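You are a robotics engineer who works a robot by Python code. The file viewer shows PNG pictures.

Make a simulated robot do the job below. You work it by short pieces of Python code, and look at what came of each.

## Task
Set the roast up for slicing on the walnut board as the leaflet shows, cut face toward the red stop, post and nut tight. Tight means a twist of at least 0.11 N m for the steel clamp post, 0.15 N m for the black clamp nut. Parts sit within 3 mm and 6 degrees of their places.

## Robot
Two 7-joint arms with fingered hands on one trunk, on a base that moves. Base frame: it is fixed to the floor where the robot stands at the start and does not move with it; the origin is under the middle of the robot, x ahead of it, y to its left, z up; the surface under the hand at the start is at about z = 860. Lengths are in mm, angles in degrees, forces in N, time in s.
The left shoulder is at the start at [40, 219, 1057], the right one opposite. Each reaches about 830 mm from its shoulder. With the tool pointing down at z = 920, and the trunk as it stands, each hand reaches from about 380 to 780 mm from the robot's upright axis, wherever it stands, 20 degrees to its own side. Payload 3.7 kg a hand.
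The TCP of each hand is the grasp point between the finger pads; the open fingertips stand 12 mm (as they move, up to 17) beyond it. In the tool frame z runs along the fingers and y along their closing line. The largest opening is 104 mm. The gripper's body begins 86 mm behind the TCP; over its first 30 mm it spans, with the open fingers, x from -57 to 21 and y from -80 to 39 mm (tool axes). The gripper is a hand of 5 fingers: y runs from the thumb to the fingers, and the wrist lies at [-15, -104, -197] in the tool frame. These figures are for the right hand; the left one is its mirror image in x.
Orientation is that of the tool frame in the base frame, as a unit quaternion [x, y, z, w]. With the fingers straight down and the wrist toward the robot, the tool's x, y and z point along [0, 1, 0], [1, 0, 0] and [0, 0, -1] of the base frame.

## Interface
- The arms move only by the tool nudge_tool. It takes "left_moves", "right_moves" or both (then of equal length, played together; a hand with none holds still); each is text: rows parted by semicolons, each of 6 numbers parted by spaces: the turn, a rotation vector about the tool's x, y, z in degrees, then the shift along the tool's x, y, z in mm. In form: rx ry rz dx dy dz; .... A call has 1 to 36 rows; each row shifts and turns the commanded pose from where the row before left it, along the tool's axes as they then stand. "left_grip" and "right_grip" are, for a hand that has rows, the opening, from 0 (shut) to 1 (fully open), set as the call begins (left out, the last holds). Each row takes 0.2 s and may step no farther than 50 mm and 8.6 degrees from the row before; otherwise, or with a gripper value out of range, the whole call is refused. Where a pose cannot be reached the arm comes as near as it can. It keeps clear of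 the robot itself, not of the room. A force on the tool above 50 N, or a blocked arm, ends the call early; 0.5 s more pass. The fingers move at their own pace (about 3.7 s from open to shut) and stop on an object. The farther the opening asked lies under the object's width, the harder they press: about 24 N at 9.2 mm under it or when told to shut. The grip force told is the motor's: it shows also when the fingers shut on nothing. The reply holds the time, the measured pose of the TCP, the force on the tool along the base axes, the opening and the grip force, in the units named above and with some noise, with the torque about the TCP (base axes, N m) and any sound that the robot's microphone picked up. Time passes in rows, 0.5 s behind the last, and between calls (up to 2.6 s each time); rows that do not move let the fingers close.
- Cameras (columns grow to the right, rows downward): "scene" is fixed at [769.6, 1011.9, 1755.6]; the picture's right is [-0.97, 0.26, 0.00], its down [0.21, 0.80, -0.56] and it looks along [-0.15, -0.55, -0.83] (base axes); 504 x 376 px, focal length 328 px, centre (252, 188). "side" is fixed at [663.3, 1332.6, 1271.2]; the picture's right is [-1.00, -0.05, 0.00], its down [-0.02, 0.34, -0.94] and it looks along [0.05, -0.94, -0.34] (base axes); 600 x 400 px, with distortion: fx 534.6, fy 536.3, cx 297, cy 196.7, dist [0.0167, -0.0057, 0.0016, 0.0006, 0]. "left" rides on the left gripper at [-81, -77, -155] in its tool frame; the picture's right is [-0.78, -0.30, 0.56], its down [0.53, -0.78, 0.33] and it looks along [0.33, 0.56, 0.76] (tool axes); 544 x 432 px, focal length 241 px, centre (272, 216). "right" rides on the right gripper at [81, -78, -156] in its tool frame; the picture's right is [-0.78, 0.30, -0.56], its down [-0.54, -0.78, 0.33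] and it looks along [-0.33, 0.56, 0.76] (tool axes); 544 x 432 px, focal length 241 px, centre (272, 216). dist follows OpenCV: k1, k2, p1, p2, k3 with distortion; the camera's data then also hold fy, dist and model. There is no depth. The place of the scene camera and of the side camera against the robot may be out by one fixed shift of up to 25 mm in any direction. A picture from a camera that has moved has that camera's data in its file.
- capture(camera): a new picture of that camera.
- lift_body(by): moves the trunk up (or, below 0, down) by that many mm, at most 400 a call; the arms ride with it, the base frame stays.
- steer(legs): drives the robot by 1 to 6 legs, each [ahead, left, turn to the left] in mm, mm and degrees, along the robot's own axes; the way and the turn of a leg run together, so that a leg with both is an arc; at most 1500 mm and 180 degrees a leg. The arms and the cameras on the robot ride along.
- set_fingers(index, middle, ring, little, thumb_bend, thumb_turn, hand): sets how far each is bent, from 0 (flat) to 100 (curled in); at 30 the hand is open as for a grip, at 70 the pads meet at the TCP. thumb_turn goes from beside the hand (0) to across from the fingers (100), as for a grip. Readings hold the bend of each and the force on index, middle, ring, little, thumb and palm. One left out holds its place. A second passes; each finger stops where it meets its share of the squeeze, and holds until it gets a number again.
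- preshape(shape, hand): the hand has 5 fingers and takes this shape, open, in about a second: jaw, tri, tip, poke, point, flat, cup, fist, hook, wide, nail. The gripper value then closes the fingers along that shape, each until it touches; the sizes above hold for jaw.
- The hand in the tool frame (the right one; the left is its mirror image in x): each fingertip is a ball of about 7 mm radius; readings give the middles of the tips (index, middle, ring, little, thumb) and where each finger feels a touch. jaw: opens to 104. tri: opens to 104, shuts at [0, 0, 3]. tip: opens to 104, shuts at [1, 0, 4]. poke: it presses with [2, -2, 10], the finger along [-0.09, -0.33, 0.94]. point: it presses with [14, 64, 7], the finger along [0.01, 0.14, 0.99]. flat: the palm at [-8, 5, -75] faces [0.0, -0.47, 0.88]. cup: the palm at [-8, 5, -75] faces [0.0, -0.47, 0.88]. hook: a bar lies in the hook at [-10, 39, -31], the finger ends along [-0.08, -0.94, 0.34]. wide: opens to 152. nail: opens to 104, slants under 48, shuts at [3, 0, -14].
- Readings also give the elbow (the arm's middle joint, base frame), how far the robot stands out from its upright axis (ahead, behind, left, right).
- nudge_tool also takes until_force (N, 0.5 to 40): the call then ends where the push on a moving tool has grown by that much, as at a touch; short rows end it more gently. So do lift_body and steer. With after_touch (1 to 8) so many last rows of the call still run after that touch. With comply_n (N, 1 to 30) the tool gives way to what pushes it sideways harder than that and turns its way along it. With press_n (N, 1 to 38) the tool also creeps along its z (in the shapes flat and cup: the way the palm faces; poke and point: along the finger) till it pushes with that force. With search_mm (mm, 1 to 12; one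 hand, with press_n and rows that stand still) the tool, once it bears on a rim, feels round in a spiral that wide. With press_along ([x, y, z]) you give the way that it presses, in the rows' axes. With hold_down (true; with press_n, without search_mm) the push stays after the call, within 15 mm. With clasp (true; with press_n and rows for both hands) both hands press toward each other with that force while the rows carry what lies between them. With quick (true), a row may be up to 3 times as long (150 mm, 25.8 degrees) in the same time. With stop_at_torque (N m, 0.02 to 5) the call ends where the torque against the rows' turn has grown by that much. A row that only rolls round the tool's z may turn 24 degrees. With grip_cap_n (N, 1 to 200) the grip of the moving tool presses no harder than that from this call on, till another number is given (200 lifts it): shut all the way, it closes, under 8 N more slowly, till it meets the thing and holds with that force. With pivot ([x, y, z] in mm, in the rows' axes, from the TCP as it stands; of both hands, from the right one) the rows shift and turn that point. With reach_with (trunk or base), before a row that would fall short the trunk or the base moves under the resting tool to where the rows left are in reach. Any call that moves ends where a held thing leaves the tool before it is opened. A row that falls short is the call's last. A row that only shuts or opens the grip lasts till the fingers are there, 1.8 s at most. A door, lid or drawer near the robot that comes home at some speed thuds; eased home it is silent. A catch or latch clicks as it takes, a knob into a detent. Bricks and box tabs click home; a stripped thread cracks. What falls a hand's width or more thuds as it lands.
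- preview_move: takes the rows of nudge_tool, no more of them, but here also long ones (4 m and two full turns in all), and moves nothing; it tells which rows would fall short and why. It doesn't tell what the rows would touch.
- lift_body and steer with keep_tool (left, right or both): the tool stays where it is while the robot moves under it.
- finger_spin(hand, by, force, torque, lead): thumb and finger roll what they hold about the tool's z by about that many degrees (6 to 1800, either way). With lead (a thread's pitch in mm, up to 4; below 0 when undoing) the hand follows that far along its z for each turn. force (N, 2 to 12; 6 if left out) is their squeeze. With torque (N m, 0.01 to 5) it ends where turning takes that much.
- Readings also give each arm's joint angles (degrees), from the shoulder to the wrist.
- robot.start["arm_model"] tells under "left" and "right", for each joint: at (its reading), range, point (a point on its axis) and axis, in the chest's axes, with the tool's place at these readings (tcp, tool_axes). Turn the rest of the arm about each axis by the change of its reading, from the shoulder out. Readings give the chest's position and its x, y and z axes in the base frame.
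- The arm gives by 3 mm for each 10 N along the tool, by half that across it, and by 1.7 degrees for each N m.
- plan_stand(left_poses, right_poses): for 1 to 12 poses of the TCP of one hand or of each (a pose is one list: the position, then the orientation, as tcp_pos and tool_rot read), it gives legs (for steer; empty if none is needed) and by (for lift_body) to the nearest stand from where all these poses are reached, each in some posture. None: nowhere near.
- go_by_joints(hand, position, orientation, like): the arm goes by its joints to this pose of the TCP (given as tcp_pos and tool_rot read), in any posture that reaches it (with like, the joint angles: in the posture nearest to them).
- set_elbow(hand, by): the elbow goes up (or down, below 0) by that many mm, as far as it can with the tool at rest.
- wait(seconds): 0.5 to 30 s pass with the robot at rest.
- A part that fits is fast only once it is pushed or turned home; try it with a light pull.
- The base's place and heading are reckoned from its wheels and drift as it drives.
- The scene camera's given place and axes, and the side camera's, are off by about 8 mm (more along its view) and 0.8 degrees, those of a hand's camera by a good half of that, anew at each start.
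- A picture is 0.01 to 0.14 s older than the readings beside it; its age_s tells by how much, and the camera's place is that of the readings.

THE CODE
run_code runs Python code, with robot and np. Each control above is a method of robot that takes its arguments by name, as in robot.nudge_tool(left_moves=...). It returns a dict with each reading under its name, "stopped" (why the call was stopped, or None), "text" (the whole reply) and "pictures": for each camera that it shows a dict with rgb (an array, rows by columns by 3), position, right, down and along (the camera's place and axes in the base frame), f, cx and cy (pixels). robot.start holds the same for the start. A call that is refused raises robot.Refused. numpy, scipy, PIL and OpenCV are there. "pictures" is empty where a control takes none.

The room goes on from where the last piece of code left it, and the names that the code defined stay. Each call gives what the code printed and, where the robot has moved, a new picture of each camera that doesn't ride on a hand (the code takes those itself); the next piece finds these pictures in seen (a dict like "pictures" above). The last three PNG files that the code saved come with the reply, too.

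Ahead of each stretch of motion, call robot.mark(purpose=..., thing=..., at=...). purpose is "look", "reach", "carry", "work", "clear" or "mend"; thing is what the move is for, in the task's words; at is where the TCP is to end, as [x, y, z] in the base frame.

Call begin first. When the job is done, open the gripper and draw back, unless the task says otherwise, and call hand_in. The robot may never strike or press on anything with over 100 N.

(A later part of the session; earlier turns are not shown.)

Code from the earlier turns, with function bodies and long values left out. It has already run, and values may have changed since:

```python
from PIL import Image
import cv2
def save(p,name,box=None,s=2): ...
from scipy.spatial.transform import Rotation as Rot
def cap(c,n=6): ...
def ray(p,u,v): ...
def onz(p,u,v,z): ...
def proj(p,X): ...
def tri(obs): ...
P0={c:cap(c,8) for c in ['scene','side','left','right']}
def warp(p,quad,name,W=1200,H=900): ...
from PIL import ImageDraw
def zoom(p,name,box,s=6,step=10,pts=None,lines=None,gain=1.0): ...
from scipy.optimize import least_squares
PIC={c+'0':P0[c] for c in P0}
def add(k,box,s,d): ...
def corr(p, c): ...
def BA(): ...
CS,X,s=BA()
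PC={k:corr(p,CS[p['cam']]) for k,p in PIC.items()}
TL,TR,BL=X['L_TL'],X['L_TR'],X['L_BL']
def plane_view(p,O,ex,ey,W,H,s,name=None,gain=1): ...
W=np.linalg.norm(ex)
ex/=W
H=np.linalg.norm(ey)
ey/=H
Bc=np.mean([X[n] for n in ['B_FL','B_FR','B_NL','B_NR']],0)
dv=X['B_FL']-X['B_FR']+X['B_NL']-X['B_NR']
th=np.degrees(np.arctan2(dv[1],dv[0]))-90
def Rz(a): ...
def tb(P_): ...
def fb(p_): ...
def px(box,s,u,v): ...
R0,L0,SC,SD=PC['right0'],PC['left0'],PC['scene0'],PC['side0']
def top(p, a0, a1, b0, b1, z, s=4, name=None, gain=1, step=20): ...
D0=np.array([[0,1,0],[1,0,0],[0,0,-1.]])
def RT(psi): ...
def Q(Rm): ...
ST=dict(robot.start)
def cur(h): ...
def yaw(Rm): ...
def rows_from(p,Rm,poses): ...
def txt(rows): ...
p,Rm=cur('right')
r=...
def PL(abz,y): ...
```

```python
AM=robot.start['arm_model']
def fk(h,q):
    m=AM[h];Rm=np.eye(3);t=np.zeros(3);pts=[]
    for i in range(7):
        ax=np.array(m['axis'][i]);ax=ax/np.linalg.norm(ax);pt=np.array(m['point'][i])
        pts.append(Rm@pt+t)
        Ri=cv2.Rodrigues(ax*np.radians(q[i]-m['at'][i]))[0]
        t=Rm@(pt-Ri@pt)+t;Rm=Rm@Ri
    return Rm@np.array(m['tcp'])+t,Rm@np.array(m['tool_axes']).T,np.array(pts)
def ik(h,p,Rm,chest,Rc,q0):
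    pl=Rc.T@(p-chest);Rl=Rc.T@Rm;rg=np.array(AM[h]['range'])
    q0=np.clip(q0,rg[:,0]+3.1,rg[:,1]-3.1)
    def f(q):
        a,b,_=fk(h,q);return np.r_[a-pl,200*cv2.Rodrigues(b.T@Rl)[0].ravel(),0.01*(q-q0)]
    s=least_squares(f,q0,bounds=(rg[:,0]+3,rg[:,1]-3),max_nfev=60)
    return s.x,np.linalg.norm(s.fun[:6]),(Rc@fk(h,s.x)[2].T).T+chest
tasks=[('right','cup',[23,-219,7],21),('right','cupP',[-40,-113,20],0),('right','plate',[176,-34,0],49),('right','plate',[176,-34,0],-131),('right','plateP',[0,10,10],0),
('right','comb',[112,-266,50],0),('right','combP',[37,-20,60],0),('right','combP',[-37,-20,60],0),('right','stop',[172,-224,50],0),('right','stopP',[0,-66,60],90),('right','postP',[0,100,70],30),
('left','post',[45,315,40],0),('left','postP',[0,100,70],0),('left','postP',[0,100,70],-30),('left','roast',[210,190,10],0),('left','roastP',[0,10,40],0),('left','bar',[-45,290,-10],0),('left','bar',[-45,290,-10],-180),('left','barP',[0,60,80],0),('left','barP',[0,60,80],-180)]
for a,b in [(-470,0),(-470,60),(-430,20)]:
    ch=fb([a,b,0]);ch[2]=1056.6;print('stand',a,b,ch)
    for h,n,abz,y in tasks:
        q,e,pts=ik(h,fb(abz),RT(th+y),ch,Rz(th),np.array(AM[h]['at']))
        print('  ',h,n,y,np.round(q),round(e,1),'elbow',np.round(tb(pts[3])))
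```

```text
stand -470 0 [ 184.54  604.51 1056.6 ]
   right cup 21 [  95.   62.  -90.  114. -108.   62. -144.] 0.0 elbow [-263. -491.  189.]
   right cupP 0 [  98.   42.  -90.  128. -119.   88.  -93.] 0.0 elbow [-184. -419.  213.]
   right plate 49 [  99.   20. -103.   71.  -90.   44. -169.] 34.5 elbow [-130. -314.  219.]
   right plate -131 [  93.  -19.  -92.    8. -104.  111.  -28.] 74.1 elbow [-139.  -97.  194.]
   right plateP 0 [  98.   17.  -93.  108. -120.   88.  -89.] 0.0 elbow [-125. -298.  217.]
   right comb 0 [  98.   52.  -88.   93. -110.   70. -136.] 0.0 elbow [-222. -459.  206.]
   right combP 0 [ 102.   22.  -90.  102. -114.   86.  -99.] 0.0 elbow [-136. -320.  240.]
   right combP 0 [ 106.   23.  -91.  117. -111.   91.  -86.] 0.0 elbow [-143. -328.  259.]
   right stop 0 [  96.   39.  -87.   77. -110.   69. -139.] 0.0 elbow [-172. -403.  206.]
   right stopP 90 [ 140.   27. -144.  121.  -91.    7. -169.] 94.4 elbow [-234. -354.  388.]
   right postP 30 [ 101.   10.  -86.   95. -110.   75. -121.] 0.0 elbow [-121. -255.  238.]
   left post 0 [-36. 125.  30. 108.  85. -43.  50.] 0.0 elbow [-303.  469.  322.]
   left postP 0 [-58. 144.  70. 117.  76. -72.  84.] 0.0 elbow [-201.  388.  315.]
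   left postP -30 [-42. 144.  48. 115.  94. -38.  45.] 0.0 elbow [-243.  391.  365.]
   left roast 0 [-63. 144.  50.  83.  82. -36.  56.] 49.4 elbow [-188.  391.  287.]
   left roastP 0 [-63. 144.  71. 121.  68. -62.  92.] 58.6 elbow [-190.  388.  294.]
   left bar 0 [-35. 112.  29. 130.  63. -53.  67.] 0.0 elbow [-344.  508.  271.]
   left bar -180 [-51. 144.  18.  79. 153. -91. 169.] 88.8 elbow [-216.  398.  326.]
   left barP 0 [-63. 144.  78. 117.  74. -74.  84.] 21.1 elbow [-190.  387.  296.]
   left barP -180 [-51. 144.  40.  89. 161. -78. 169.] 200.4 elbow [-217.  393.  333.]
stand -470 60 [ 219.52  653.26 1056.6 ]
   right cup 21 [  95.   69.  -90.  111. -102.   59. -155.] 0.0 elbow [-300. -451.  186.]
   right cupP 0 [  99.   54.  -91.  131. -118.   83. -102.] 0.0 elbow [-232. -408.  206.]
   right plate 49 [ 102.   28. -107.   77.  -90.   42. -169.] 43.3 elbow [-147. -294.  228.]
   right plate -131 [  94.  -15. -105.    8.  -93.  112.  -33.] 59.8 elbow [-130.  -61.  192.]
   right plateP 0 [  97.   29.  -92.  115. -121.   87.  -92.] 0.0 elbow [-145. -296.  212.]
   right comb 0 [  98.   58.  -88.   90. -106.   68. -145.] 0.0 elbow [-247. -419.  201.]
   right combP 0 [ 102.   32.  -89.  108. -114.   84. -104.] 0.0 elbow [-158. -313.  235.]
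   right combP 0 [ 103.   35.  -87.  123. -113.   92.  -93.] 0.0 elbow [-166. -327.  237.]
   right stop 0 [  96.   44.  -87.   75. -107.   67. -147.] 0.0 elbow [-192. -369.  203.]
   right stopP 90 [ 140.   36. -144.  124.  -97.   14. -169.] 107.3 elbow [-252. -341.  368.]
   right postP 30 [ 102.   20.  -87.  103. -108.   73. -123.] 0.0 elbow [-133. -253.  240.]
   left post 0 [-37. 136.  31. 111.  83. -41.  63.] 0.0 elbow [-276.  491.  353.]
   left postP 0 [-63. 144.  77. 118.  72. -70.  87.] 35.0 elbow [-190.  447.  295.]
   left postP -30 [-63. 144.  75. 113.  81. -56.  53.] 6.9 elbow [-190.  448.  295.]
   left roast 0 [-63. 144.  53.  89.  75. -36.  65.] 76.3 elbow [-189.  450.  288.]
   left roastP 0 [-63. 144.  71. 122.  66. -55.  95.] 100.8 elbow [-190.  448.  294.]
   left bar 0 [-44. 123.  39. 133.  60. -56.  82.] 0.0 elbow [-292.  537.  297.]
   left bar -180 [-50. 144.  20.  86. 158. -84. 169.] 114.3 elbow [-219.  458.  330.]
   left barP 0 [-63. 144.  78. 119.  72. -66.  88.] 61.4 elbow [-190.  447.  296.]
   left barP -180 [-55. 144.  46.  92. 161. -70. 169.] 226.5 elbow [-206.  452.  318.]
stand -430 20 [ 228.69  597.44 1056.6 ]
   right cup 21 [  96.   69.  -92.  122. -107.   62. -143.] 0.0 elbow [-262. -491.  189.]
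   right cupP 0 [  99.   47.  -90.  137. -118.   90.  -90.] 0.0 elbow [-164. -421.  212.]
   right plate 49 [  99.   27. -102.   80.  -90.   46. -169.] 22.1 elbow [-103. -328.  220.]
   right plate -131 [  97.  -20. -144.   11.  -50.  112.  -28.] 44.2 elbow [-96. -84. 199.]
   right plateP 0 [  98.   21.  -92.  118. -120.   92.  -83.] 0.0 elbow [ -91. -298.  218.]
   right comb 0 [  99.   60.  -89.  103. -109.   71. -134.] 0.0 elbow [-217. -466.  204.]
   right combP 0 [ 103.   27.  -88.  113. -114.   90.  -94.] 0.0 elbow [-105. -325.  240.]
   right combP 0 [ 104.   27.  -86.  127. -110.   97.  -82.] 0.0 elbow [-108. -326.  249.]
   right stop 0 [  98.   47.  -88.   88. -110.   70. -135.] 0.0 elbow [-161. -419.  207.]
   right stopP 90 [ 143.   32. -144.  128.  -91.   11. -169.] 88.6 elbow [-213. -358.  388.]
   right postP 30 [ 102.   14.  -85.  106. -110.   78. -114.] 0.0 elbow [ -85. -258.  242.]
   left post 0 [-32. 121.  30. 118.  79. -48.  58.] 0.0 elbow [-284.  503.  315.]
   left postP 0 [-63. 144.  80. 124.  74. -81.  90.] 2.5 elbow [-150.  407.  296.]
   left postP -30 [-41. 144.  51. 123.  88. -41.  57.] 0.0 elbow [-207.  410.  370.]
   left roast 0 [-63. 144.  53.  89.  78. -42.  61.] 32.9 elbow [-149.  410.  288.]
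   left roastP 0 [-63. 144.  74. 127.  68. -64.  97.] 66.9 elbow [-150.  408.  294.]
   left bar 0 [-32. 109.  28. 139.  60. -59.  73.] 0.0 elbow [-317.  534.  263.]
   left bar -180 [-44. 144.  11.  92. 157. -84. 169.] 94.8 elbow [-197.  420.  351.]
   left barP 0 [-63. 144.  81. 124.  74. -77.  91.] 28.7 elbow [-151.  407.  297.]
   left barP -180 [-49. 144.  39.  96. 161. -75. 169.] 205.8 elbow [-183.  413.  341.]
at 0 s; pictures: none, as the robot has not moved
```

```python
def rod(ax,a): return cv2.Rodrigues(np.asarray(ax,float)*a)[0]
def ang(ax,p,q):
    p=p-ax*(ax@p);q=q-ax*(ax@q);return np.arctan2(ax@np.cross(p,q),p@q)
def dec3(a1,a2,a3,Rm):
    q=Rm@a3;p=a3;c=a1@a2
    al=(c*(a2@p)-a1@q)/(c*c-1);be=(c*(a1@q)-a2@p)/(c*c-1);cr=np.cross(a1,a2)
    g2=(1-al*al-be*be-2*al*be*c)/(cr@cr)
    if g2<0: return []
    out=[]
    for sg in(1,-1):
        z=al*a1+be*a2+sg*np.sqrt(g2)*cr
        t2=ang(a2,p,z);t1=ang(a1,z,q);R3=(rod(a1,t1)@rod(a2,t2)).T@Rm
        out.append(np.degrees([t1,t2,ang(a3,a2,R3@a2)]))
    return out
def wrapto(q,rg):
    mid=rg.mean(1);return (q-mid+180)%360-180+mid
def ikall(h,p,Rm,chest,Rc,margin=4,sw=np.arange(-40,181,10)):
    m=AM[h];A=np.array(m['axis']);A/=np.linalg.norm(A,axis=1)[:,None];Pn=np.array(m['point']);at=np.array(m['at']);rg=np.array(m['range'])
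    Rt0=np.array(m['tool_axes']).T;S=Pn[1];E=Pn[3];W0=Pn[5];wt=Rt0.T@(W0-np.array(m['tcp']))
    pl=Rc.T@(p-chest);Rl=Rc.T@Rm;Wt=pl+Rl@wt;d=np.linalg.norm(Wt-S)
    u=W0-E;v=S-E;cs=(u@u+v@v-d*d)/(2*np.linalg.norm(u)*np.linalg.norm(v))
    if abs(cs)>1: return []
    t0=ang(A[3],u,v);res=[]
    for t4 in (t0+np.arccos(cs),t0-np.arccos(cs)):
        q4=(np.degrees(t4)+at[3]+180)%360-180
        if not rg[3,0]+margin+4<q4<rg[3,1]-margin: continue
        R4=rod(A[3],t4);W1=E+R4@u;n0=(W1-S)/np.linalg.norm(W1-S);e0=E-S-n0*(n0@(E-S));e0/=np.linalg.norm(e0)
        n=(Wt-S)/d;dn=np.array([0,0,-1.]);dn-=n*(n@dn);dn/=np.linalg.norm(dn);out=np.cross(n,dn)*(1 if h=='left' else -1)
        for s_ in sw:
            e=dn*np.cos(np.radians(s_))+out*np.sin(np.radians(s_))
            Rs=np.stack([n,e,np.cross(n,e)],1)@np.stack([n0,e0,np.cross(n0,e0)],1).T
            for qs in dec3(A[0],A[1],A[2],Rs):
                qs=wrapto(qs+at[:3],rg[:3])
                if (qs<rg[:3,0]+margin).any() or (qs>rg[:3,1]-margin).any(): continue
                for qw in dec3(A[4],A[5],A[6],(Rs@R4).T@Rl@Rt0.T):
                    qw=wrapto(qw+at[4:],rg[4:])
                    if (qw<rg[4:,0]+margin).any() or (qw>rg[4:,1]-margin).any(): continue
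                    res.append((s_,np.r_[qs,q4,qw],Rc@(S+Rs@(E-S))+chest))
    return res
def yr(h,abz,ch,Rc,sgn=None):
    ok=[]
    for y in range(-180,180,10):
        rs=ikall(h,fb(abz),RT(th+y),ch,Rc,sw=np.arange(10,151,20))
        rs=[r for r in rs if r[2][2]>960 and (sgn is None or r[1][5]*sgn>0)]
        ok.append('#' if rs else '.')
    return ''.join(ok[:9])+'|'+''.join(ok[9:18])+'|'+''.join(ok[18:27])+'|'+''.join(ok[27:])
TK=dict(cup=[23,-219,7],cupP=[-40,-113,20],plate=[176,-34,0],plateP=[0,10,10],comb=[112,-266,50],stop=[172,-224,50],stopP=[0,-66,60],post=[45,315,40],postP=[0,100,70],roast=[210,190,10],bar=[-45,290,-10],barP=[0,60,80])
for a,b,z in [(-470,20,1057),(-470,20,1180)]:
    ch=fb([a,b,0]);ch[2]=z;print('stand',a,b,z)
    for n,abz in TK.items():
        print('%7s'%n,'L',yr('left',abz,ch,Rz(th),-1),' R',yr('right',abz,ch,Rz(th),1),' L2',yr('left',abz,ch,Rz(th),1),' R2',yr('right',abz,ch,Rz(th),-1))
```

```text
stand -470 20 1057
    cup L .........|########.|.........|.........  R #########|#########|#########|#########  L2 .........|########.|.........|.........  R2 ##....###|#########|#########|#########
   cupP L ..#######|#########|#####....|.........  R #########|#########|#########|#########  L2 ..#######|#########|#####....|.........  R2 #####..##|#########|#########|#########
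  plate L .........|..#######|####.....|.........  R .........|...######|####.####|.........  L2 .........|..#######|####.....|.........  R2 .........|...######|#########|.........
 plateP L #########|#########|#########|##.......  R #########|#########|#########|#########  L2 #########|#########|#########|##......#  R2 ###....##|#########|#########|#########
   comb L .........|.........|.........|.........  R .......##|#########|#########|##.......  L2 .........|.........|.........|.........  R2 .......##|#########|#########|##.......
   stop L .........|.........|.........|.........  R .........|#########|##.#####.|.........  L2 .........|.........|.........|.........  R2 .........|#########|########.|.........
  stopP L ...######|#########|#######..|.........  R #.#######|#########|#########|#########  L2 ...######|#########|#######..|.........  R2 #.#...###|#########|#########|#########
   post L ....#####|#########|#########|#####....  R .........|.........|.........|.........  L2 ....#####|#########|#########|#####....  R2 .........|.........|.........|.........
  postP L #########|#########|#########|####.....  R .........|...######|#########|#######..  L2 #########|#########|#########|######...  R2 .........|...######|#########|#######..
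  roast L .........|...######|########.|.........  R .........|.........|.........|.........  L2 .........|...######|########.|.........  R2 .........|.........|.........|.........
    bar L #########|#########|#########|###....##  R .........|.........|....####.|#........  L2 #########|#########|#########|#########  R2 .........|.........|....#####|#........
   barP L .########|#########|#########|####.....  R .........|.########|#########|########.  L2 #########|#########|#########|####.....  R2 .........|.########|#########|########.
stand -470 20 1180
    cup L .........|.######..|.........|.........  R #########|#########|####.####|#########  L2 .........|.#.####..|.........|.........  R2 ###...###|#########|#########|#########
   cupP L ..#######|#########|#####....|.........  R #########|#########|#########|#########  L2 ..#######|#########|#####....|.........  R2 ######...|.########|#########|#########
  plate L .........|...######|###......|.........  R .........|...######|########.|.........  L2 .........|...######|###......|.........  R2 .........|...######|########.|.........
 plateP L #########|#########|#########|##....###  R #########|#########|#########|#########  L2 #########|#########|#########|#########  R2 ####....#|#########|#########|#########
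   comb L .........|.........|.........|.........  R .....####|#########|#########|##.......  L2 .........|.........|.........|.........  R2 .....####|#########|#########|##.......
   stop L .........|.........|.........|.........  R .........|#########|########.|.........  L2 .........|.........|.........|.........  R2 .........|#########|########.|.........
  stopP L ..#######|#########|#######..|.........  R #########|#########|######.##|#########  L2 ..#######|#########|#######..|.........  R2 ####...##|#########|#########|#########
   post L .########|#########|#########|######...  R .........|.........|.........|.........  L2 #########|#########|#########|#########  R2 .........|.........|.........|.........
  postP L #########|#########|#########|###...###  R .........|...######|#########|########.  L2 #########|#########|#########|#########  R2 .........|...######|#########|########.
  roast L .........|...######|#######..|.........  R .........|.........|.........|.........  L2 .........|...######|#######..|.........  R2 .........|.........|.........|.........
    bar L #########|#########|#########|##....###  R .........|.........|.....###.|#........  L2 #########|#########|#########|#########  R2 .........|.........|.....####|#........
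   barP L #########|#########|#########|###...###  R #........|.########|#########|#########  L2 #########|###.#####|#########|#########  R2 #........|.########|#########|#########
at 0 s; pictures: none, as the robot has not moved
```

```python
ch=fb([-470,20,0]);ch[2]=1057
def lst(h,abz,y,ch=ch,Rc=Rz(th),sw=np.arange(10,151,20)):
    print(h,abz,y)
    for s_,q,e in ikall(h,fb(abz),RT(th+y),ch,Rc,sw=sw): print('   ',s_,np.round(q),np.round(tb(e)))
lst('right',TK['cup'],21);lst('right',TK['plate'],49);lst('right',TK['stopP'],-90);lst('left',TK['postP'],0);lst('left',TK['post'],0);lst('left',TK['bar'],-180)
```

```text
right [23, -219, 7] 21
    30 [  41.   31.  -10.  113.   46. -105.    8.] [-238. -362.  -18.]
    50 [ 47.  46. -26. 113.  58. -92.  19.] [-254. -425.   36.]
    50 [  47.   46.  -26.  113. -122.   92. -161.] [-254. -425.   36.]
    70 [ 64.  59. -51. 113.  67. -76.  27.] [-267. -465.  109.]
    70 [  64.   59.  -51.  113. -113.   76. -153.] [-267. -465.  109.]
    90 [ 96.  64. -92. 113.  75. -60.  33.] [-276. -478.  192.]
    90 [  96.   64.  -92.  113. -105.   60. -147.] [-276. -478.  192.]
    110 [ 127.   58. -132.  113.   82.  -43.   37.] [-279. -463.  275.]
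    110 [ 127.   58. -132.  113.  -98.   43. -143.] [-279. -463.  275.]
    110 [-53. 122.  48. 113.  82. -43.  37.] [-279. -463.  275.]
    110 [ -53.  122.   48.  113.  -98.   43. -143.] [-279. -463.  275.]
    130 [-37. 135.  24. 113.  90. -26.  39.] [-277. -420.  348.]
    130 [ -37.  135.   24.  113.  -90.   26. -141.] [-277. -420.  348.]
right [176, -34, 0] 49
    10 [ 65.  -3. -12.  57.  32. -90. -29.] [-135. -181.   62.]
    10 [  65.   -3.  -12.   57. -148.   90.  151.] [-135. -181.   62.]
    30 [ 69.   6. -30.  57.  49. -83. -22.] [-130. -222.   77.]
    30 [  69.    6.  -30.   57. -131.   83.  158.] [-130. -222.   77.]
    50 [ 74.  13. -49.  57.  65. -75. -17.] [-126. -256.  106.]
    50 [  74.   13.  -49.   57. -115.   75.  163.] [-126. -256.  106.]
    70 [ 83.  17. -69.  57.  82. -65. -14.] [-124. -278.  144.]
    70 [ 83.  17. -69.  57. -98.  65. 166.] [-124. -278.  144.]
    90 [ 92.  19. -90.  57.  99. -56. -14.] [-125. -286.  187.]
    90 [ 92.  19. -90.  57. -81.  56. 166.] [-125. -286.  187.]
    110 [ 101.   17. -111.   57.  119.  -46.  -18.] [-127. -279.  231.]
    110 [ 101.   17. -111.   57.  -61.   46.  162.] [-127. -279.  231.]
    130 [ 110.   13. -131.   57.  144.  -39.  -27.] [-132. -257.  269.]
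    130 [ 110.   13. -131.   57.  -36.   39.  153.] [-132. -257.  269.]
right [0, -66, 60] -90
    130 [ 122.    4. -120.   82.  111. -105.  154.] [-156. -206.  337.]
    130 [ 122.    4. -120.   82.  -69.  105.  -26.] [-156. -206.  337.]
    150 [ 132.   -4. -135.   82.  125.  -93.  147.] [-187. -167.  377.]
    150 [ 132.   -4. -135.   82.  -55.   93.  -33.] [-187. -167.  377.]
left [0, 100, 70] 0
    70 [  82.   30.  -62.  115.   55. -106.   71.] [-148.  379.  146.]
    70 [  82.   30.  -62.  115. -125.  106. -109.] [-148.  379.  146.]
    90 [100.  34. -84. 115.  66. -91.  80.] [-163.  400.  228.]
    90 [ 100.   34.  -84.  115. -114.   91. -100.] [-163.  400.  228.]
    110 [ 119.   33. -106.  115.   75.  -74.   86.] [-188.  393.  309.]
    110 [ 119.   33. -106.  115. -105.   74.  -94.] [-188.  393.  309.]
    130 [ 136.   26. -126.  115.   83.  -57.   89.] [-220.  360.  381.]
    130 [ 136.   26. -126.  115.  -97.   57.  -91.] [-220.  360.  381.]
    150 [ 149.   14. -142.  115.   93.  -40.   90.] [-256.  303.  434.]
    150 [ 149.   14. -142.  115.  -87.   40.  -90.] [-256.  303.  434.]
left [45, 315, 40] 0
    30 [  46.   34.   -9.  109.   37. -110.   19.] [-225.  410.    9.]
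    30 [  46.   34.   -9.  109. -143.  110. -161.] [-225.  410.    9.]
    50 [ 52.  49. -26. 109.  51. -98.  31.] [-248.  469.   61.]
    50 [  52.   49.  -26.  109. -129.   98. -149.] [-248.  469.   61.]
    70 [ 69.  61. -52. 109.  62. -84.  41.] [-269.  506.  131.]
    70 [  69.   61.  -52.  109. -118.   84. -139.] [-269.  506.  131.]
    90 [103.  65. -95. 109.  71. -68.  48.] [-284.  517.  210.]
    90 [ 103.   65.  -95.  109. -109.   68. -132.] [-284.  517.  210.]
    110 [ 133.   59. -134.  109.   79.  -52.   53.] [-293.  500.  290.]
    110 [ 133.   59. -134.  109. -101.   52. -127.] [-293.  500.  290.]
    110 [-47. 121.  45. 109.  79. -52.  53.] [-293.  500.  290.]
    110 [ -47.  121.   45.  109. -101.   52. -127.] [-293.  500.  290.]
    130 [-32. 134.  22. 109.  88. -35.  55.] [-293.  458.  360.]
    130 [ -32.  134.   22.  109.  -92.   35. -125.] [-293.  458.  360.]
left [-45, 290, -10] -180
    110 [ 107.   40. -116.   80.  127. -108. -143.] [-185.  427.  245.]
    110 [ 107.   40. -116.   80.  -53.  108.   37.] [-185.  427.  245.]
    130 [ 119.   32. -139.   80.  140.  -98. -153.] [-184.  395.  299.]
    130 [ 119.   32. -139.   80.  -40.   98.   27.] [-184.  395.  299.]
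at 0 s; pictures: none, as the robot has not moved
```

```python
for u,v in [(487,281),(499,286),(501,283)]: x=onz(L0,u,v,0);print('leg foot',x,tb(x))
for u,v in [(521,345),(527,385),(530,310)]:
    for z in (50,150,250): x=onz(L0,u,v,z);print('base rim',z,x,np.hypot(x[0],x[1]))
x,e=tri([(SC,*px((80,0),4,724,165)),(R0,309,377)]);print('spit top',x,tb(x),e)
circ=lambda r,z:[[r*np.cos(t),r*np.sin(t),z] for t in np.linspace(0,2*np.pi,40)]
path=[]
for t in np.linspace(0,1,11):
    a=np.radians(-35.7*t);k=1 if t==0 else np.sin(a/2)/(a/2);path.append(Rz(np.degrees(a/2))@[9.6*t*k,636*t*k,0])
print([np.round(tb(p_)[:2]) for p_ in path])
zoom(SC,'a.png',(200,0,504,376),3,step=20,lines=[circ(280,0),circ(280,200),path,np.array(circ(280,0))+path[4],np.array(circ(280,0))+path[-1]],gain=1.4)
zoom(SD,'b.png',(280,0,600,400),3,step=20,lines=[circ(280,0),circ(280,200)],gain=1.4)
```

```text
leg foot [375.8  147.78   0.  ] [ -48.29 -259.51 -880.48]
leg foot [343.58 126.55   0.  ] [ -62.08 -295.54 -880.48]
leg foot [350.51 113.86   0.  ] [ -49.05 -301.81 -880.48]
base rim 50 [151.99 207.16  50.  ] 256.9410228825671
base rim 150 [162.54 218.25 150.  ] 272.13085633423526
base rim 250 [173.1  229.34 250.  ] 287.33316279509654
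base rim 50 [ 47.04 271.32  50.  ] 275.372865605709
base rim 150 [ 65.69 277.47 150.  ] 285.1354830129802
base rim 250 [ 84.34 283.61 250.  ] 295.8801442989516
base rim 50 [237.51 110.99  50.  ] 262.1602929282464
base rim 150 [241.46 129.49 150.  ] 273.9956335923332
base rim 250 [245.42 148.   250.  ] 286.59296719453573
spit top [ 441.27  -73.04 1060.76] [ 133.66 -400.72  180.28] [array([1.2, 1.1]), array([ 5.6, -3. ])]
[array([-267., -599.]), array([-302., -545.]), array([-333., -490.]), array([-361., -433.]), array([-385., -374.]), array([-406., -314.]), array([-422., -252.]), array([-435., -190.]), array([-444., -127.]), array([-449.,  -64.]), array([-450.,   -0.])]
at 0 s; pictures: a.png, b.png
```

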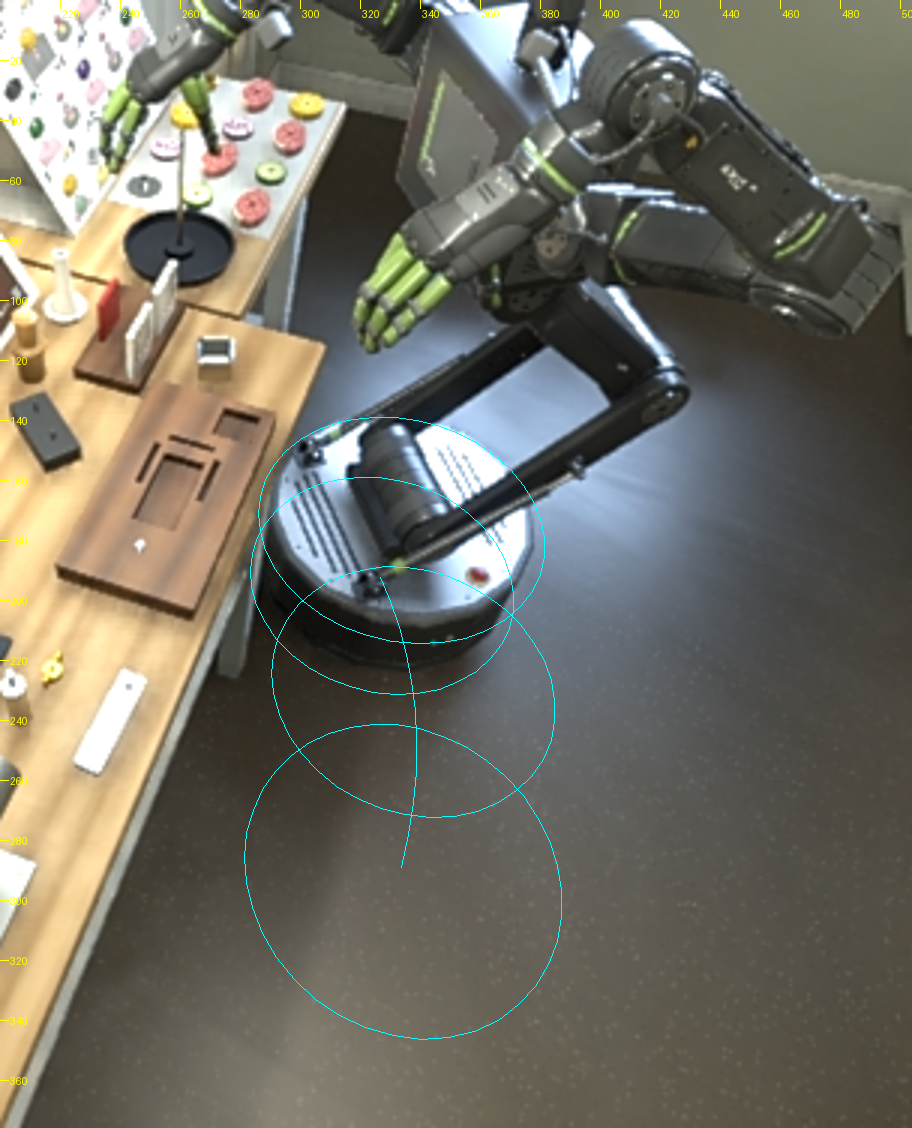

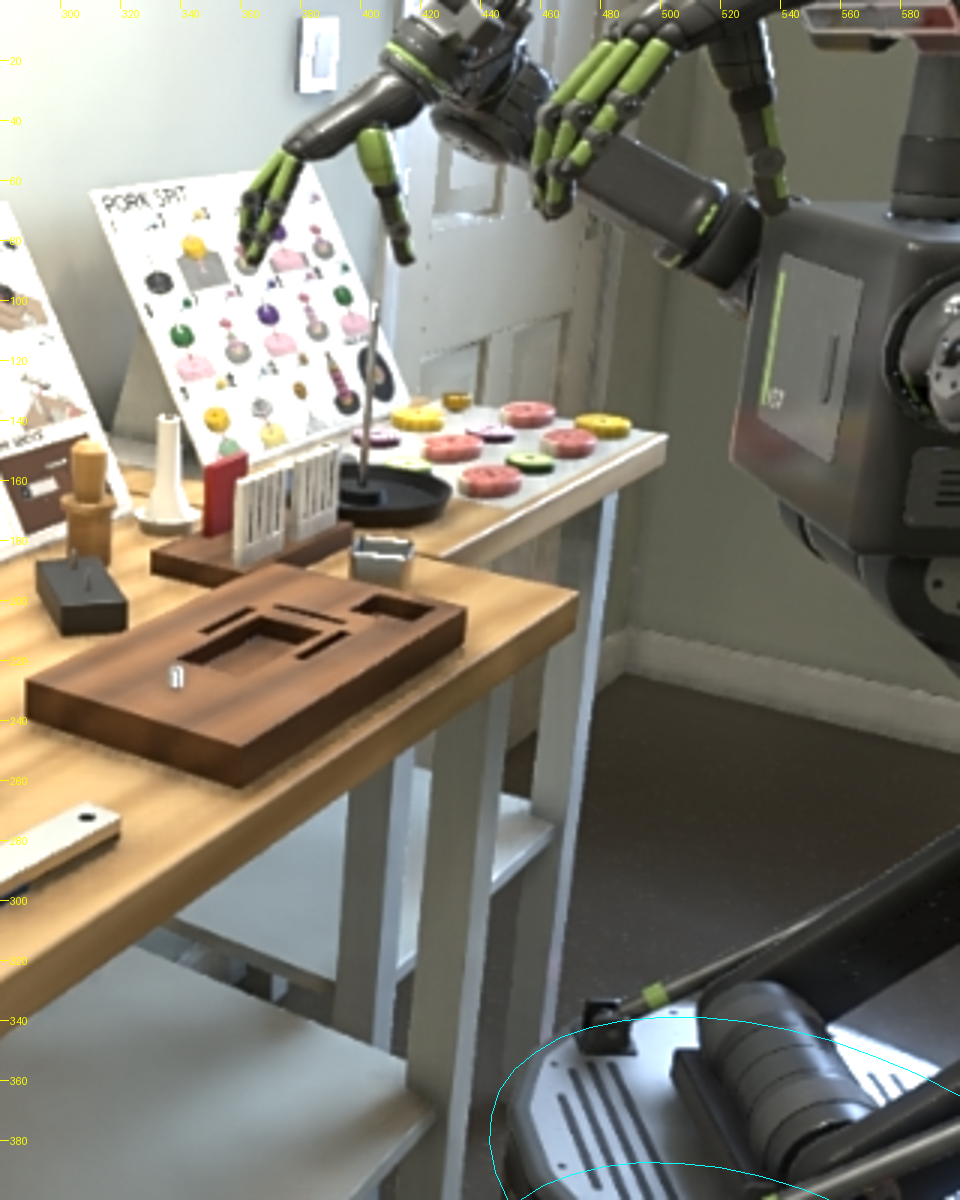

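```python
LOG=[]
def upd(r,show=None):
    ST.update({k:v for k,v in r.items() if k!='pictures'});LOG.append({k:v for k,v in r.items() if k!='pictures'})
    if show=='all': print(r['text'])
    elif show:
        h=show
        known=set(robot.start.keys())
        p,Rm=cur(h)
        print('t',r.get('time'),'stop',r['stopped'],{k:v for k,v in r.items() if k not in known})
        print(' tcp',tb(p),'yaw %.2f'%(yaw(Rm)-th),'tilt',np.degrees((Rz(th).T@Rm[:,2])[:2]),'F',Rz(th).T@ST[h+'_contact_force'],'T',Rz(th).T@ST[h+'_torque'])
        print(' w',ST[h+'_grip_width'],'gf',ST[h+'_grasp_force'],'ff',ST[h+'_finger forces'],'q',ST[h+'_joint angles'])
    return r
robot.mark(purpose='reach',thing='steel drip cup',at=list(fb([45,34,224])))
r=upd(robot.steer(legs=[[9.6,636,-35.7]]),'all')
print(r['pictures'].keys())
P1={c:cap(c,6) for c in ['left','right']}
save(P1['left'],'a.png');save(P1['right'],'b.png')
```

```text
time: 3.9
left_tcp_pos: [764.2, 720.8, 1188.7]
left_tool_rot: [0.893, 0.449, -0.001, 0.0]
left_contact_force: [-0.1, -0.1, 0.2]
left_torque: [-0.04, 0.01, 0.02]
left_grip_width: 103.6
left_grasp_force: 0.0
left_shape: jaw
left_bend: [30.0, 30.0, 30.0, 30.0, 30.0, 97.0]
left_finger forces: [0.0, 0.0, 0.0, 0.0, 0.0, 0.0]
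left_fingertips: [[-5.9, 57.9, 2.6], [11.6, 59.1, 4.5], [28.1, 60.1, 0.1], [43.2, 57.1, -18.4], [0.5, -59.3, 2.5]]
left_joint angles: [9.6, 118.0, 28.7, 90.1, 114.6, -88.4, 13.1]
left_elbow: [528.9, 968.7, 1214.1]
right_tcp_pos: [629.0, 321.5, 1106.6]
right_tool_rot: [0.894, 0.449, -0.002, 0.0]
right_contact_force: [-0.7, 0.6, -0.4]
right_torque: [0.0, 0.0, -0.03]
right_grip_width: 103.6
right_grasp_force: 0.0
right_shape: jaw
right_bend: [30.0, 30.0, 30.0, 30.0, 30.0, 97.0]
right_finger forces: [0.1, 0.0, 0.0, 0.0, 0.0, 0.0]
right_fingertips: [[5.9, 58.2, 2.7], [-10.3, 59.1, 4.4], [-27.4, 59.1, -0.4], [-42.6, 56.6, -19.1], [0.4, -58.9, 2.3]]
right_joint angles: [117.7, 9.5, -79.3, 81.4, -100.4, 97.5, -109.4]
right_elbow: [316.0, 198.3, 1208.4]
trunk travel left (down, up): [-294.0, 178.0]
robot x, y, heading: [209.3, 586.7, -36.3]
stands out: [571.0, 401.0, 569.0, 314.0]
chest position: [212.3, 592.6, 1056.5]
chest axes: [[0.804, -0.5947, -0.0009], [0.5947, 0.804, -0.0035], [0.0028, 0.0023, 1.0]]
dict_keys([])
at 4 s; pictures: scene, side, a.png, b.png
```

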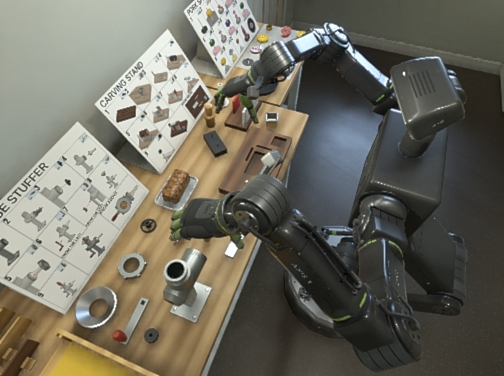

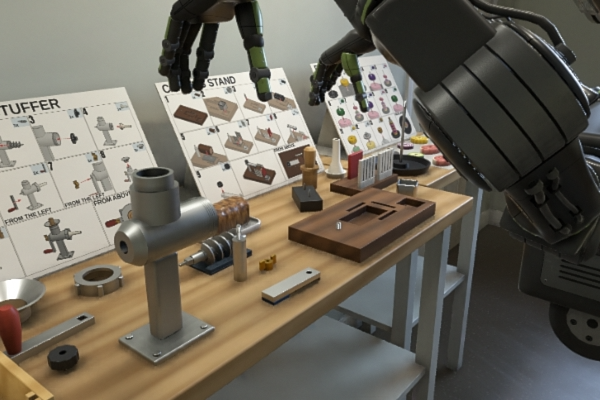

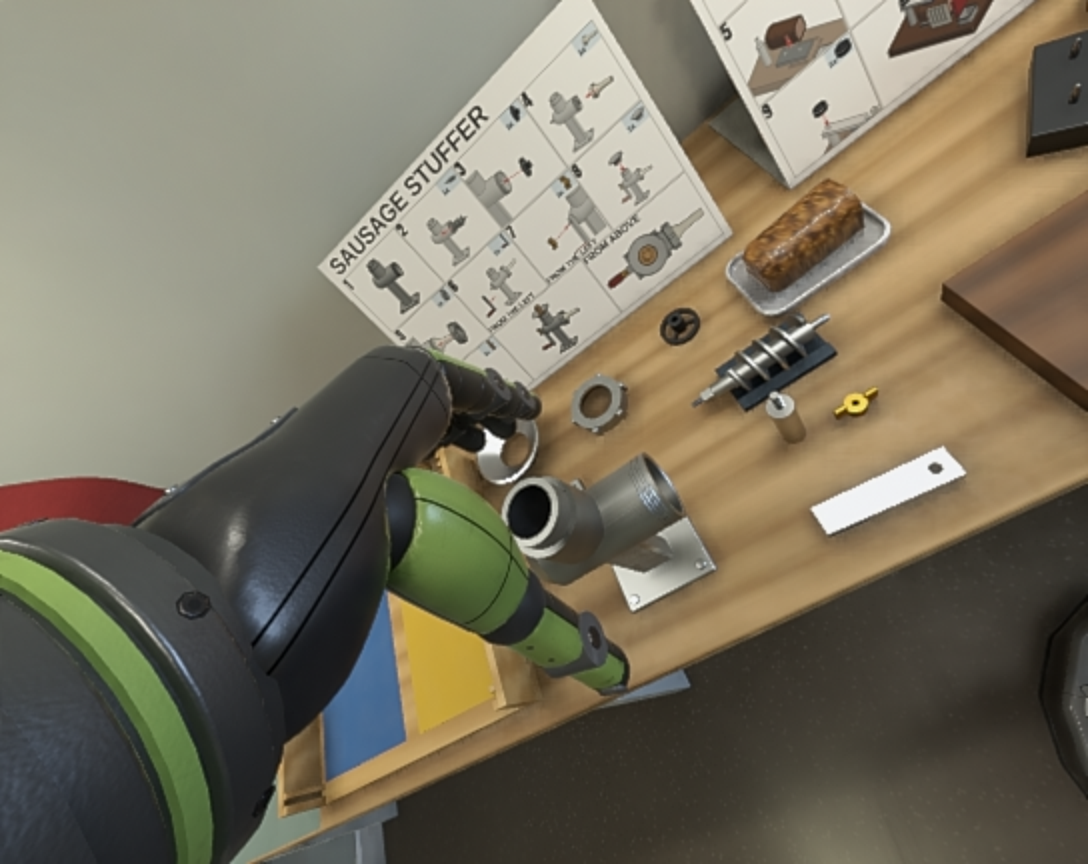

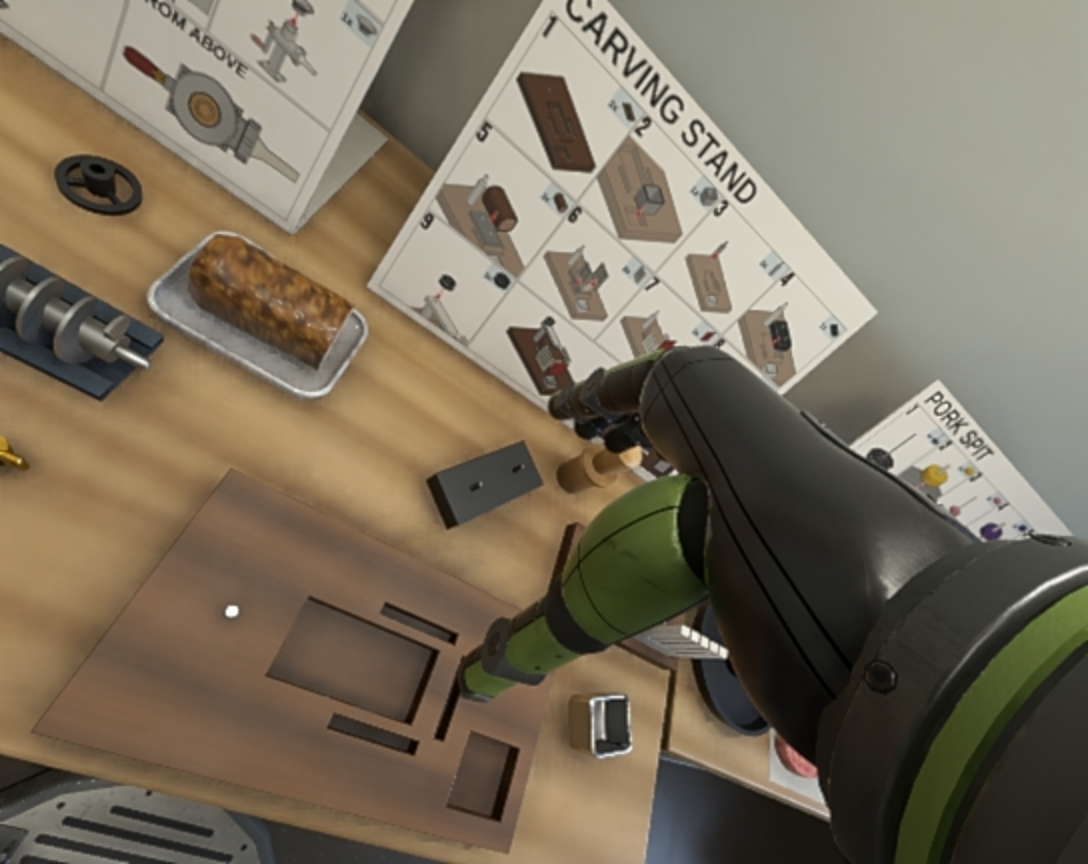

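```python
from scipy.ndimage import map_coordinates
def toB(p):
    q=dict(p);Rb=Rz(th).T
    q['position']=tb(p['position'])
    for k in('right','down','along'): q[k]=Rb@p[k]
    return q
def rect(ca,cb,ha,hb,z=0,rot=0):
    return [np.array([ca,cb,z])+Rz(rot)@[sa*ha,sb*hb,0] for sa,sb in[(1,1),(1,-1),(-1,-1),(-1,1),(1,1)]]
BM=np.array([[0,0,80,150],[0,10,25.4,52.5],[37.2,-20.2,4.5,32.6],[-37.2,-20.2,4.5,32.6],[0,-66,28.4,4.6],[-40,-112.8,23.6,23.6]])
def bsegs(BM_=None):
    out=[]
    for r_ in (BM if BM_ is None else BM_):
        c=rect(*r_);out+=[(c[i],c[i+1]) for i in range(4)]
    return np.array(out)
def find_edges(p,segs,rng=2.5,minc=6,mask=None,stp=4,end=1.5):
    im=p['rgb'];Hh,Ww=im.shape[:2];out=[]
    for i,(A,B) in enumerate(segs):
        if (A-p['position'])@p['along']<20 or (B-p['position'])@p['along']<20: continue
        a,b=proj(p,A),proj(p,B);L=np.linalg.norm(b-a)
        if L<2*end+2: continue
        t=(b-a)/L;n=np.array([-t[1],t[0]]);N=max(1,int((L-2*end)/stp));w=(L-2*end)/N
        ds=np.arange(-rng-1,rng+1.01,0.125)
        for j in range(N):
            c=a+t*(end+w*(j+.5))
            if not(5<c[0]<Ww-5 and 5<c[1]<Hh-5): continue
            if mask is not None and mask[int(c[1]),int(c[0])]: continue
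            g=c+ds[:,None,None]*n+np.linspace(-w/2,w/2,5)[None,:,None]*t-0.5
            pr=np.stack([map_coordinates(im[...,k],[g[...,1],g[...,0]],order=1).mean(1) for k in range(3)],1)
            gr=np.linalg.norm(pr[8:]-pr[:-8],axis=1);d2=ds[4:-4]
            gs=np.convolve(gr,np.hanning(11)[1:-1]/5,'valid');d3=d2[4:-4]
            k=np.argmax(gs)
            if k==0 or k==len(gs)-1 or gs[k]<minc: continue
            off=d3[k]+0.125*0.5*(gs[k-1]-gs[k+1])/(gs[k-1]-2*gs[k]+gs[k+1]-1e-9)
            out.append((i,*(c+off*n),min(1,gs[k]/25)))
    return np.array(out).reshape(-1,4)
def eres(p,segs,E):
    if len(E)==0: return np.zeros(0)
    i=E[:,0].astype(int);a=proj(p,segs[i,0]);b=proj(p,segs[i,1]);t=b-a;t/=np.linalg.norm(t,axis=1)[:,None]
    return ((E[:,1]-a[:,0])*-t[:,1]+(E[:,2]-a[:,1])*t[:,0])*E[:,3]
def pnp(p,pairs):
    f=lambda c:np.r_[np.ravel([proj(corr(p,c),X_)-uv for X_,uv in pairs]),c/np.array([1,1,1,10,10,10])]
    return corr(p,least_squares(f,np.zeros(6)).x)
def reg(p,segs=None,rngs=(3,2,1.5),mask=None,sig=(.5,5)):
    segs=bsegs() if segs is None else segs;c=np.zeros(6)
    for rg in rngs:
        E=find_edges(corr(p,c),segs,rg,mask=mask)
        s=least_squares(lambda c:np.r_[eres(corr(p,c),segs,E)/0.25,c/np.repeat(sig,3)],c,loss='soft_l1' if rg>2 else 'cauchy');c=s.x
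    q=corr(p,c);q['E']=E;e=eres(q,segs,E)
    q['info']='n %d med %.2f c %s'%(len(E),np.median(abs(e)),c)
    return q
V={k:reg(toB(PC[k])) for k in PC}
p=toB(corr(P1['right'],CS['right']))
p=pnp(p,[([80,150,0],(115.5,234)),([-80,150,0],(16,366)),([-80,-150,0],(255,425)),([25.4,62.5,0],(154.5,298)),([-25.4,-42.5,0],(205,362))])
V['right1']=reg(p)
for k in V: print(k,V[k]['info'],V[k]['position'])
print(toB(corr(P1['right'],CS['right']))['position'])
ks=list(V)
def f(x):
    B=BM+x[:24].reshape(6,4);sg=bsegs(B);r=[]
    for i,k in enumerate(ks): r.append(eres(corr(V[k],x[24+6*i:30+6*i]),sg,V[k]['E'])/.25);r.append(x[24+6*i:30+6*i]/np.repeat([.5,5],3))
    return np.concatenate(r+[x[[0,1,3]]*100])
s=least_squares(f,np.zeros(24+6*len(ks)),loss='cauchy');print(BM+s.x[:24].reshape(6,4));print(s.x[24:].reshape(-1,6))
zoom(V['right1'],'a.png',(0,200,340,432),4,step=20,lines=list(bsegs()),pts=[[0,100,12],[0,100,0]])
```

```text
scene0 n 83 med 0.07 c [-0.14  0.06 -0.1  -0.4  -2.77  1.41] [-237.77  671.58  874.43]
side0 n 124 med 0.07 c [-0.15 -0.12 -0.02  2.   -2.78 -2.22] [-514.29  869.98  387.01]
left0 n 204 med 0.14 c [-0.08 -0.08  0.07  0.68 -0.82 -0.34] [-236.6  -145.93  466.23]
right0 n 173 med 0.14 c [-0.04  0.3  -0.02 -2.6  -0.95 -1.07] [   3.42 -257.36  379.54]
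right1 n 297 med 0.16 c [ 0.05 -0.56 -0.25  2.21 -1.02  1.52] [-16.97 111.55 381.21]
[-18.6  113.01 379.98]
[[   0.      0.     80.16  150.  ]
 [  -0.29   10.06   25.99   52.91]
 [  37.02  -20.11    4.51   32.52]
 [ -37.48  -20.23    4.61   32.54]
 [  -0.11  -66.06   28.56    4.34]
 [ -40.44 -112.52   24.03   23.65]]
[[-0.12 -0.03  0.01  0.46 -2.16 -1.81]
 [-0.04 -0.06  0.01  0.93 -0.88 -2.29]
 [ 0.11  0.04 -0.09 -0.46  1.32  0.02]
 [ 0.15  0.15  0.16 -1.73  1.57  0.24]
 [ 0.13  0.07  0.16  0.18  1.18 -0.92]]
at 4 s; pictures: a.png
```

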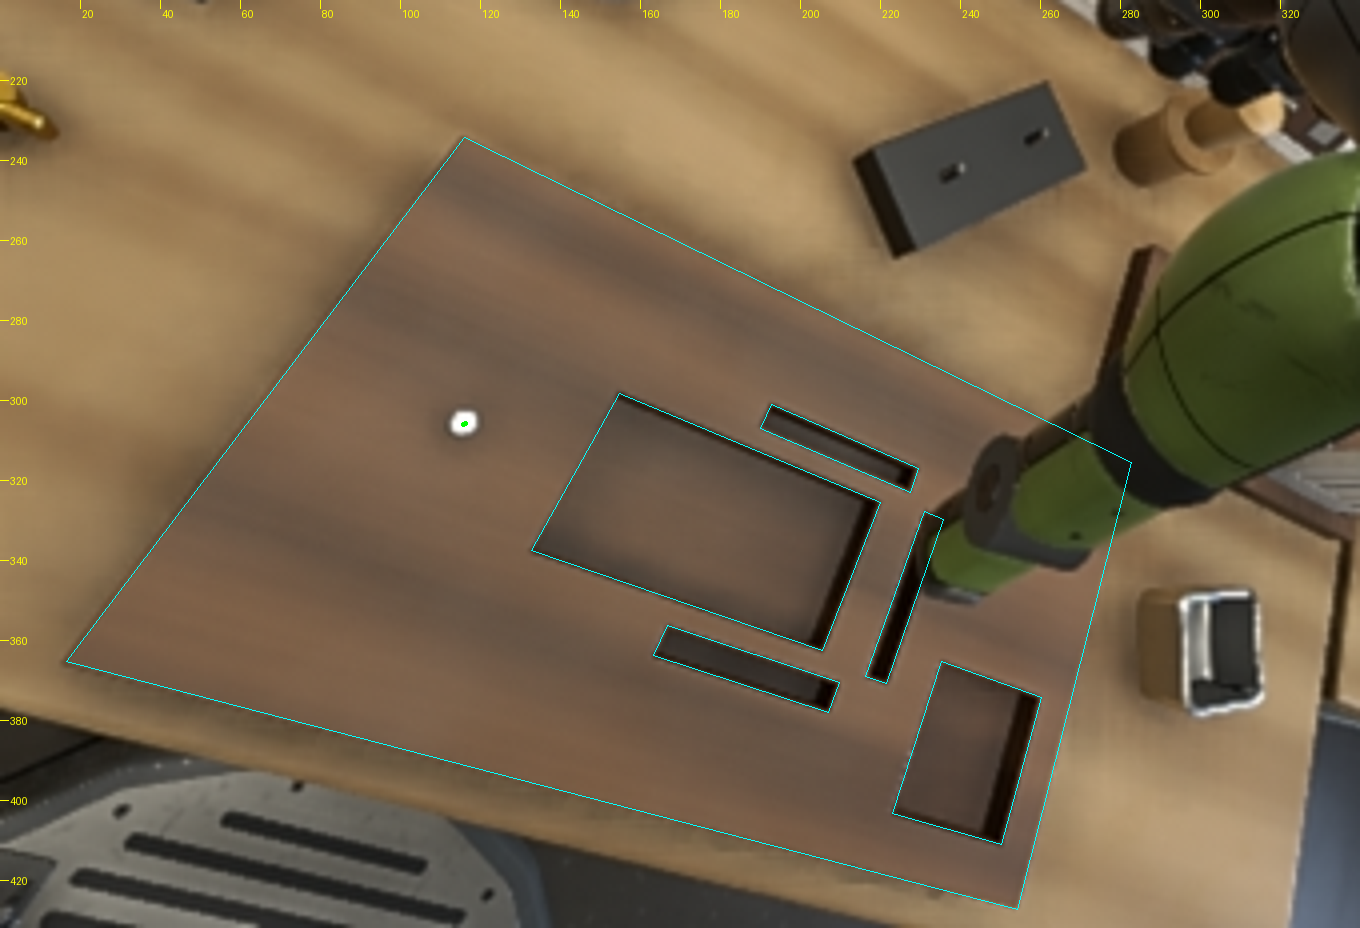

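```python
for i,k in enumerate(ks): V[k]=corr(V[k],s.x[24+6*i:30+6*i])
BM=np.array([[0,0,80,150],[0,10,25.9,52.9],[37.25,-20.2,4.55,32.55],[-37.25,-20.2,4.55,32.55],[0,-66,28.6,4.4],[-40.1,-112.6,23.8,23.8]])
def chest():
    return np.array(ST['chest position']),np.array(ST['chest axes']).T
def jpath(h,q1,n=9):
    c,Rc=chest();q0=np.array(ST[h+'_joint angles'])
    for t in np.linspace(0,1,n):
        p,Rm,pts=fk(h,q0+(np.array(q1)-q0)*t);print(np.round(tb(Rc@p+c)),'wrist',np.round(tb(Rc@pts[5]+c)),'elbow',np.round(tb(Rc@pts[3]+c)))
c,Rc=chest();print(tb(c))
lst('right',[23,-219,90],21,c,Rc)
lst('right',[176,-34,0],49,c,Rc,sw=[50,70,90,110])
lst('left',[176,-34,0],49,c,Rc)
jpath('right',[80,62,-70,118,70,-66,36])
obs=[[(V['right0'],*px((0,160),5,*r_)),(V['left0'],*px((300,0),5,*l_)),(V['right1'],*px((0,200),4,*m_))] for r_,l_,m_ in [((499,481),(944,762),(1178,592)),((630,594),(1121,692),(1259,588)),((476,740),(1206,805),(1267,704)),((327,614),(1020,873),(1187,719))]]
for o in obs: print(tri(o))
```

```text
[-440.5     6.51  176.02]
right [23, -219, 90] 21
    50 [  62.   46.  -30.  116.   67. -101.   27.] [-200. -442.   88.]
    50 [  62.   46.  -30.  116. -113.  101. -153.] [-200. -442.   88.]
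    70 [ 80.  59. -56. 116.  77. -84.  32.] [-230. -480.  159.]
    70 [  80.   59.  -56.  116. -103.   84. -148.] [-230. -480.  159.]
    90 [113.  63. -96. 116.  86. -67.  35.] [-258. -490.  239.]
    90 [ 113.   63.  -96.  116.  -94.   67. -145.] [-258. -490.  239.]
    110 [ 142.   56. -133.  116.   95.  -50.   35.] [-281. -471.  320.]
    110 [ 142.   56. -133.  116.  -85.   50. -145.] [-281. -471.  320.]
    110 [-38. 124.  47. 116.  95. -50.  35.] [-281. -471.  320.]
    110 [ -38.  124.   47.  116.  -85.   50. -145.] [-281. -471.  320.]
    130 [-23. 138.  24. 116. 109. -32.  29.] [-297. -425.  390.]
    130 [ -23.  138.   24.  116.  -71.   32. -151.] [-297. -425.  390.]
right [176, -34, 0] 49
    50 [ 72.  14. -49.  67.  63. -77. -10.] [-105. -280.   91.]
    70 [ 81.  19. -69.  67.  78. -66.  -6.] [-103. -306.  137.]
    90 [ 92.  21. -90.  67.  94. -55.  -5.] [-103. -315.  188.]
    110 [ 103.   19. -110.   67.  113.  -44.   -9.] [-106. -306.  239.]
left [176, -34, 0] 49
    70 [  86.  -16.  -71.   36.   34. -103.   93.] [-101.  111.  161.]
    70 [  86.  -16.  -71.   36. -146.  103.  -87.] [-101.  111.  161.]
    90 [ 92. -15. -89.  36.  54. -98.  98.] [-99. 116. 187.]
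    90 [  92.  -15.  -89.   36. -126.   98.  -82.] [-99. 116. 187.]
    110 [  98.  -16. -106.   36.   73.  -93.  101.] [-103.  112.  213.]
    110 [  98.  -16. -106.   36. -107.   93.  -79.] [-103.  112.  213.]
    130 [ 104.  -19. -124.   36.   92.  -86.  101.] [-110.  102.  235.]
    130 [ 104.  -19. -124.   36.  -88.   86.  -79.] [-110.  102.  235.]
[ 53.  28. 227.] wrist [-51.  14. 425.] elbow [-127. -252.  327.]
[  6.  95. 219.] wrist [-33. -27. 402.] elbow [-122. -288.  302.]
[-30. 131. 274.] wrist [-20. -68. 377.] elbow [-122. -323.  276.]
[-14. 117. 350.] wrist [ -13. -107.  350.] elbow [-129. -357.  249.]
[ 51.  59. 390.] wrist [ -12. -145.  321.] elbow [-142. -389.  224.]
[127. -22. 358.] wrist [ -17. -180.  293.] elbow [-161. -418.  201.]
[ 166. -100.  259.] wrist [ -27. -212.  265.] elbow [-185. -445.  181.]
[ 137. -161.  133.] wrist [ -42. -242.  240.] elbow [-213. -469.  166.]
[  40. -201.   29.] wrist [ -62. -267.  216.] elbow [-244. -489.  155.]
(array([  36.6 , -190.08,    1.96]), [array([0.8, 0. ]), array([-0.5,  0. ]), array([-0. ,  0.6])])
(array([  50.93, -230.71,    7.51]), [array([ 0.7, -0.1]), array([-0.3, -0. ]), array([-0.1,  0.5])])
(array([   9.59, -246.82,    7.13]), [array([-0.4, -0. ]), array([ 0.3, -0. ]), array([-0. , -0.2])])
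(array([  -6.01, -206.36,    4.24]), [array([-1. ,  1.3]), array([-0.7, -0.4]), array([-0.1, -0.4])])
at 4 s; pictures: none, as the robot has not moved
```

```python
from scipy.spatial.transform import Slerp
from scipy.ndimage import gaussian_filter1d
def path(p0,R0_,wps,step=38,astep=7.5,blend=18,ease=True):
    Ps=[np.array(p0,float)]+[np.array(w[0],float) for w in wps];Rs=[R0_]+[w[1] for w in wps]
    L=[max(np.linalg.norm(Ps[i+1]-Ps[i]),np.degrees(Rot.from_matrix(Rs[i].T@Rs[i+1]).magnitude())*step/astep,1e-3) for i in range(len(wps))]
    S=np.r_[0,np.cumsum(L)];n=400;ss=np.linspace(0,S[-1],n)
    Pd=np.stack([np.interp(ss,S,np.array(Ps)[:,k]) for k in range(3)],1)
    if len(wps)>1 and blend>0:
        ext=np.r_[2*Pd[0]-Pd[:0:-1],Pd,2*Pd[-1]-Pd[-2::-1]]
        Pd=gaussian_filter1d(ext,min(blend/(S[-1]/n),n/5),axis=0)[n-1:2*n-1]
    sl=Slerp(S,Rot.from_matrix(Rs))
    N=1
    while True:
        v=np.ones(N)
        if ease and N>=3: v[0]=.5;v[-1]=.4
        if ease and N>=6: v[1]=.85;v[-2]=.7;v[-1]=.3
        if S[-1]/v.sum()<=step: break
        N+=1
    t=np.minimum(np.cumsum(v)/v.sum()*S[-1],S[-1])
    return [(np.array([np.interp(x,ss,Pd[:,k]) for k in range(3)]),sl(x).as_matrix()) for x in t]
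CMD={h:cur(h) for h in('left','right')}
def W_(abz,y): return (fb(abz),RT(th+y))
def plan(h,wps,**k):
    return rows_from(*CMD[h],path(*CMD[h],wps,**k))
def prev(h,wps,**k):
    r=robot.preview_move(**{h+'_moves':txt(plan(h,wps,**k))});print(r['text'].split('\n')[0][:600]);return r
def go(h,wps,grip=None,pk={},extra=0,**kw):
    rows=plan(h,wps,**pk)+[np.zeros(6)]*extra
    a={h+'_moves':txt(rows)}
    if grip is not None: a[h+'_grip']=grip
    r=upd(robot.nudge_tool(**a,**kw),h)
    CMD[h]=(np.array(wps[-1][0]),wps[-1][1]) if r['stopped'] is None else cur(h)
    print(' rows',len(rows),'meas-cmd',Rz(th).T@(cur(h)[0]-wps[-1][0]),np.degrees(Rz(th).T@Rot.from_matrix(cur(h)[1]@wps[-1][1].T).as_rotvec()))
    return r
w=[W_([23,-200,120],19),W_([23,-218.5,60],21)]
prev('right',w)
```

```text
every row is in reach
at 4 s; pictures: scene, side
```

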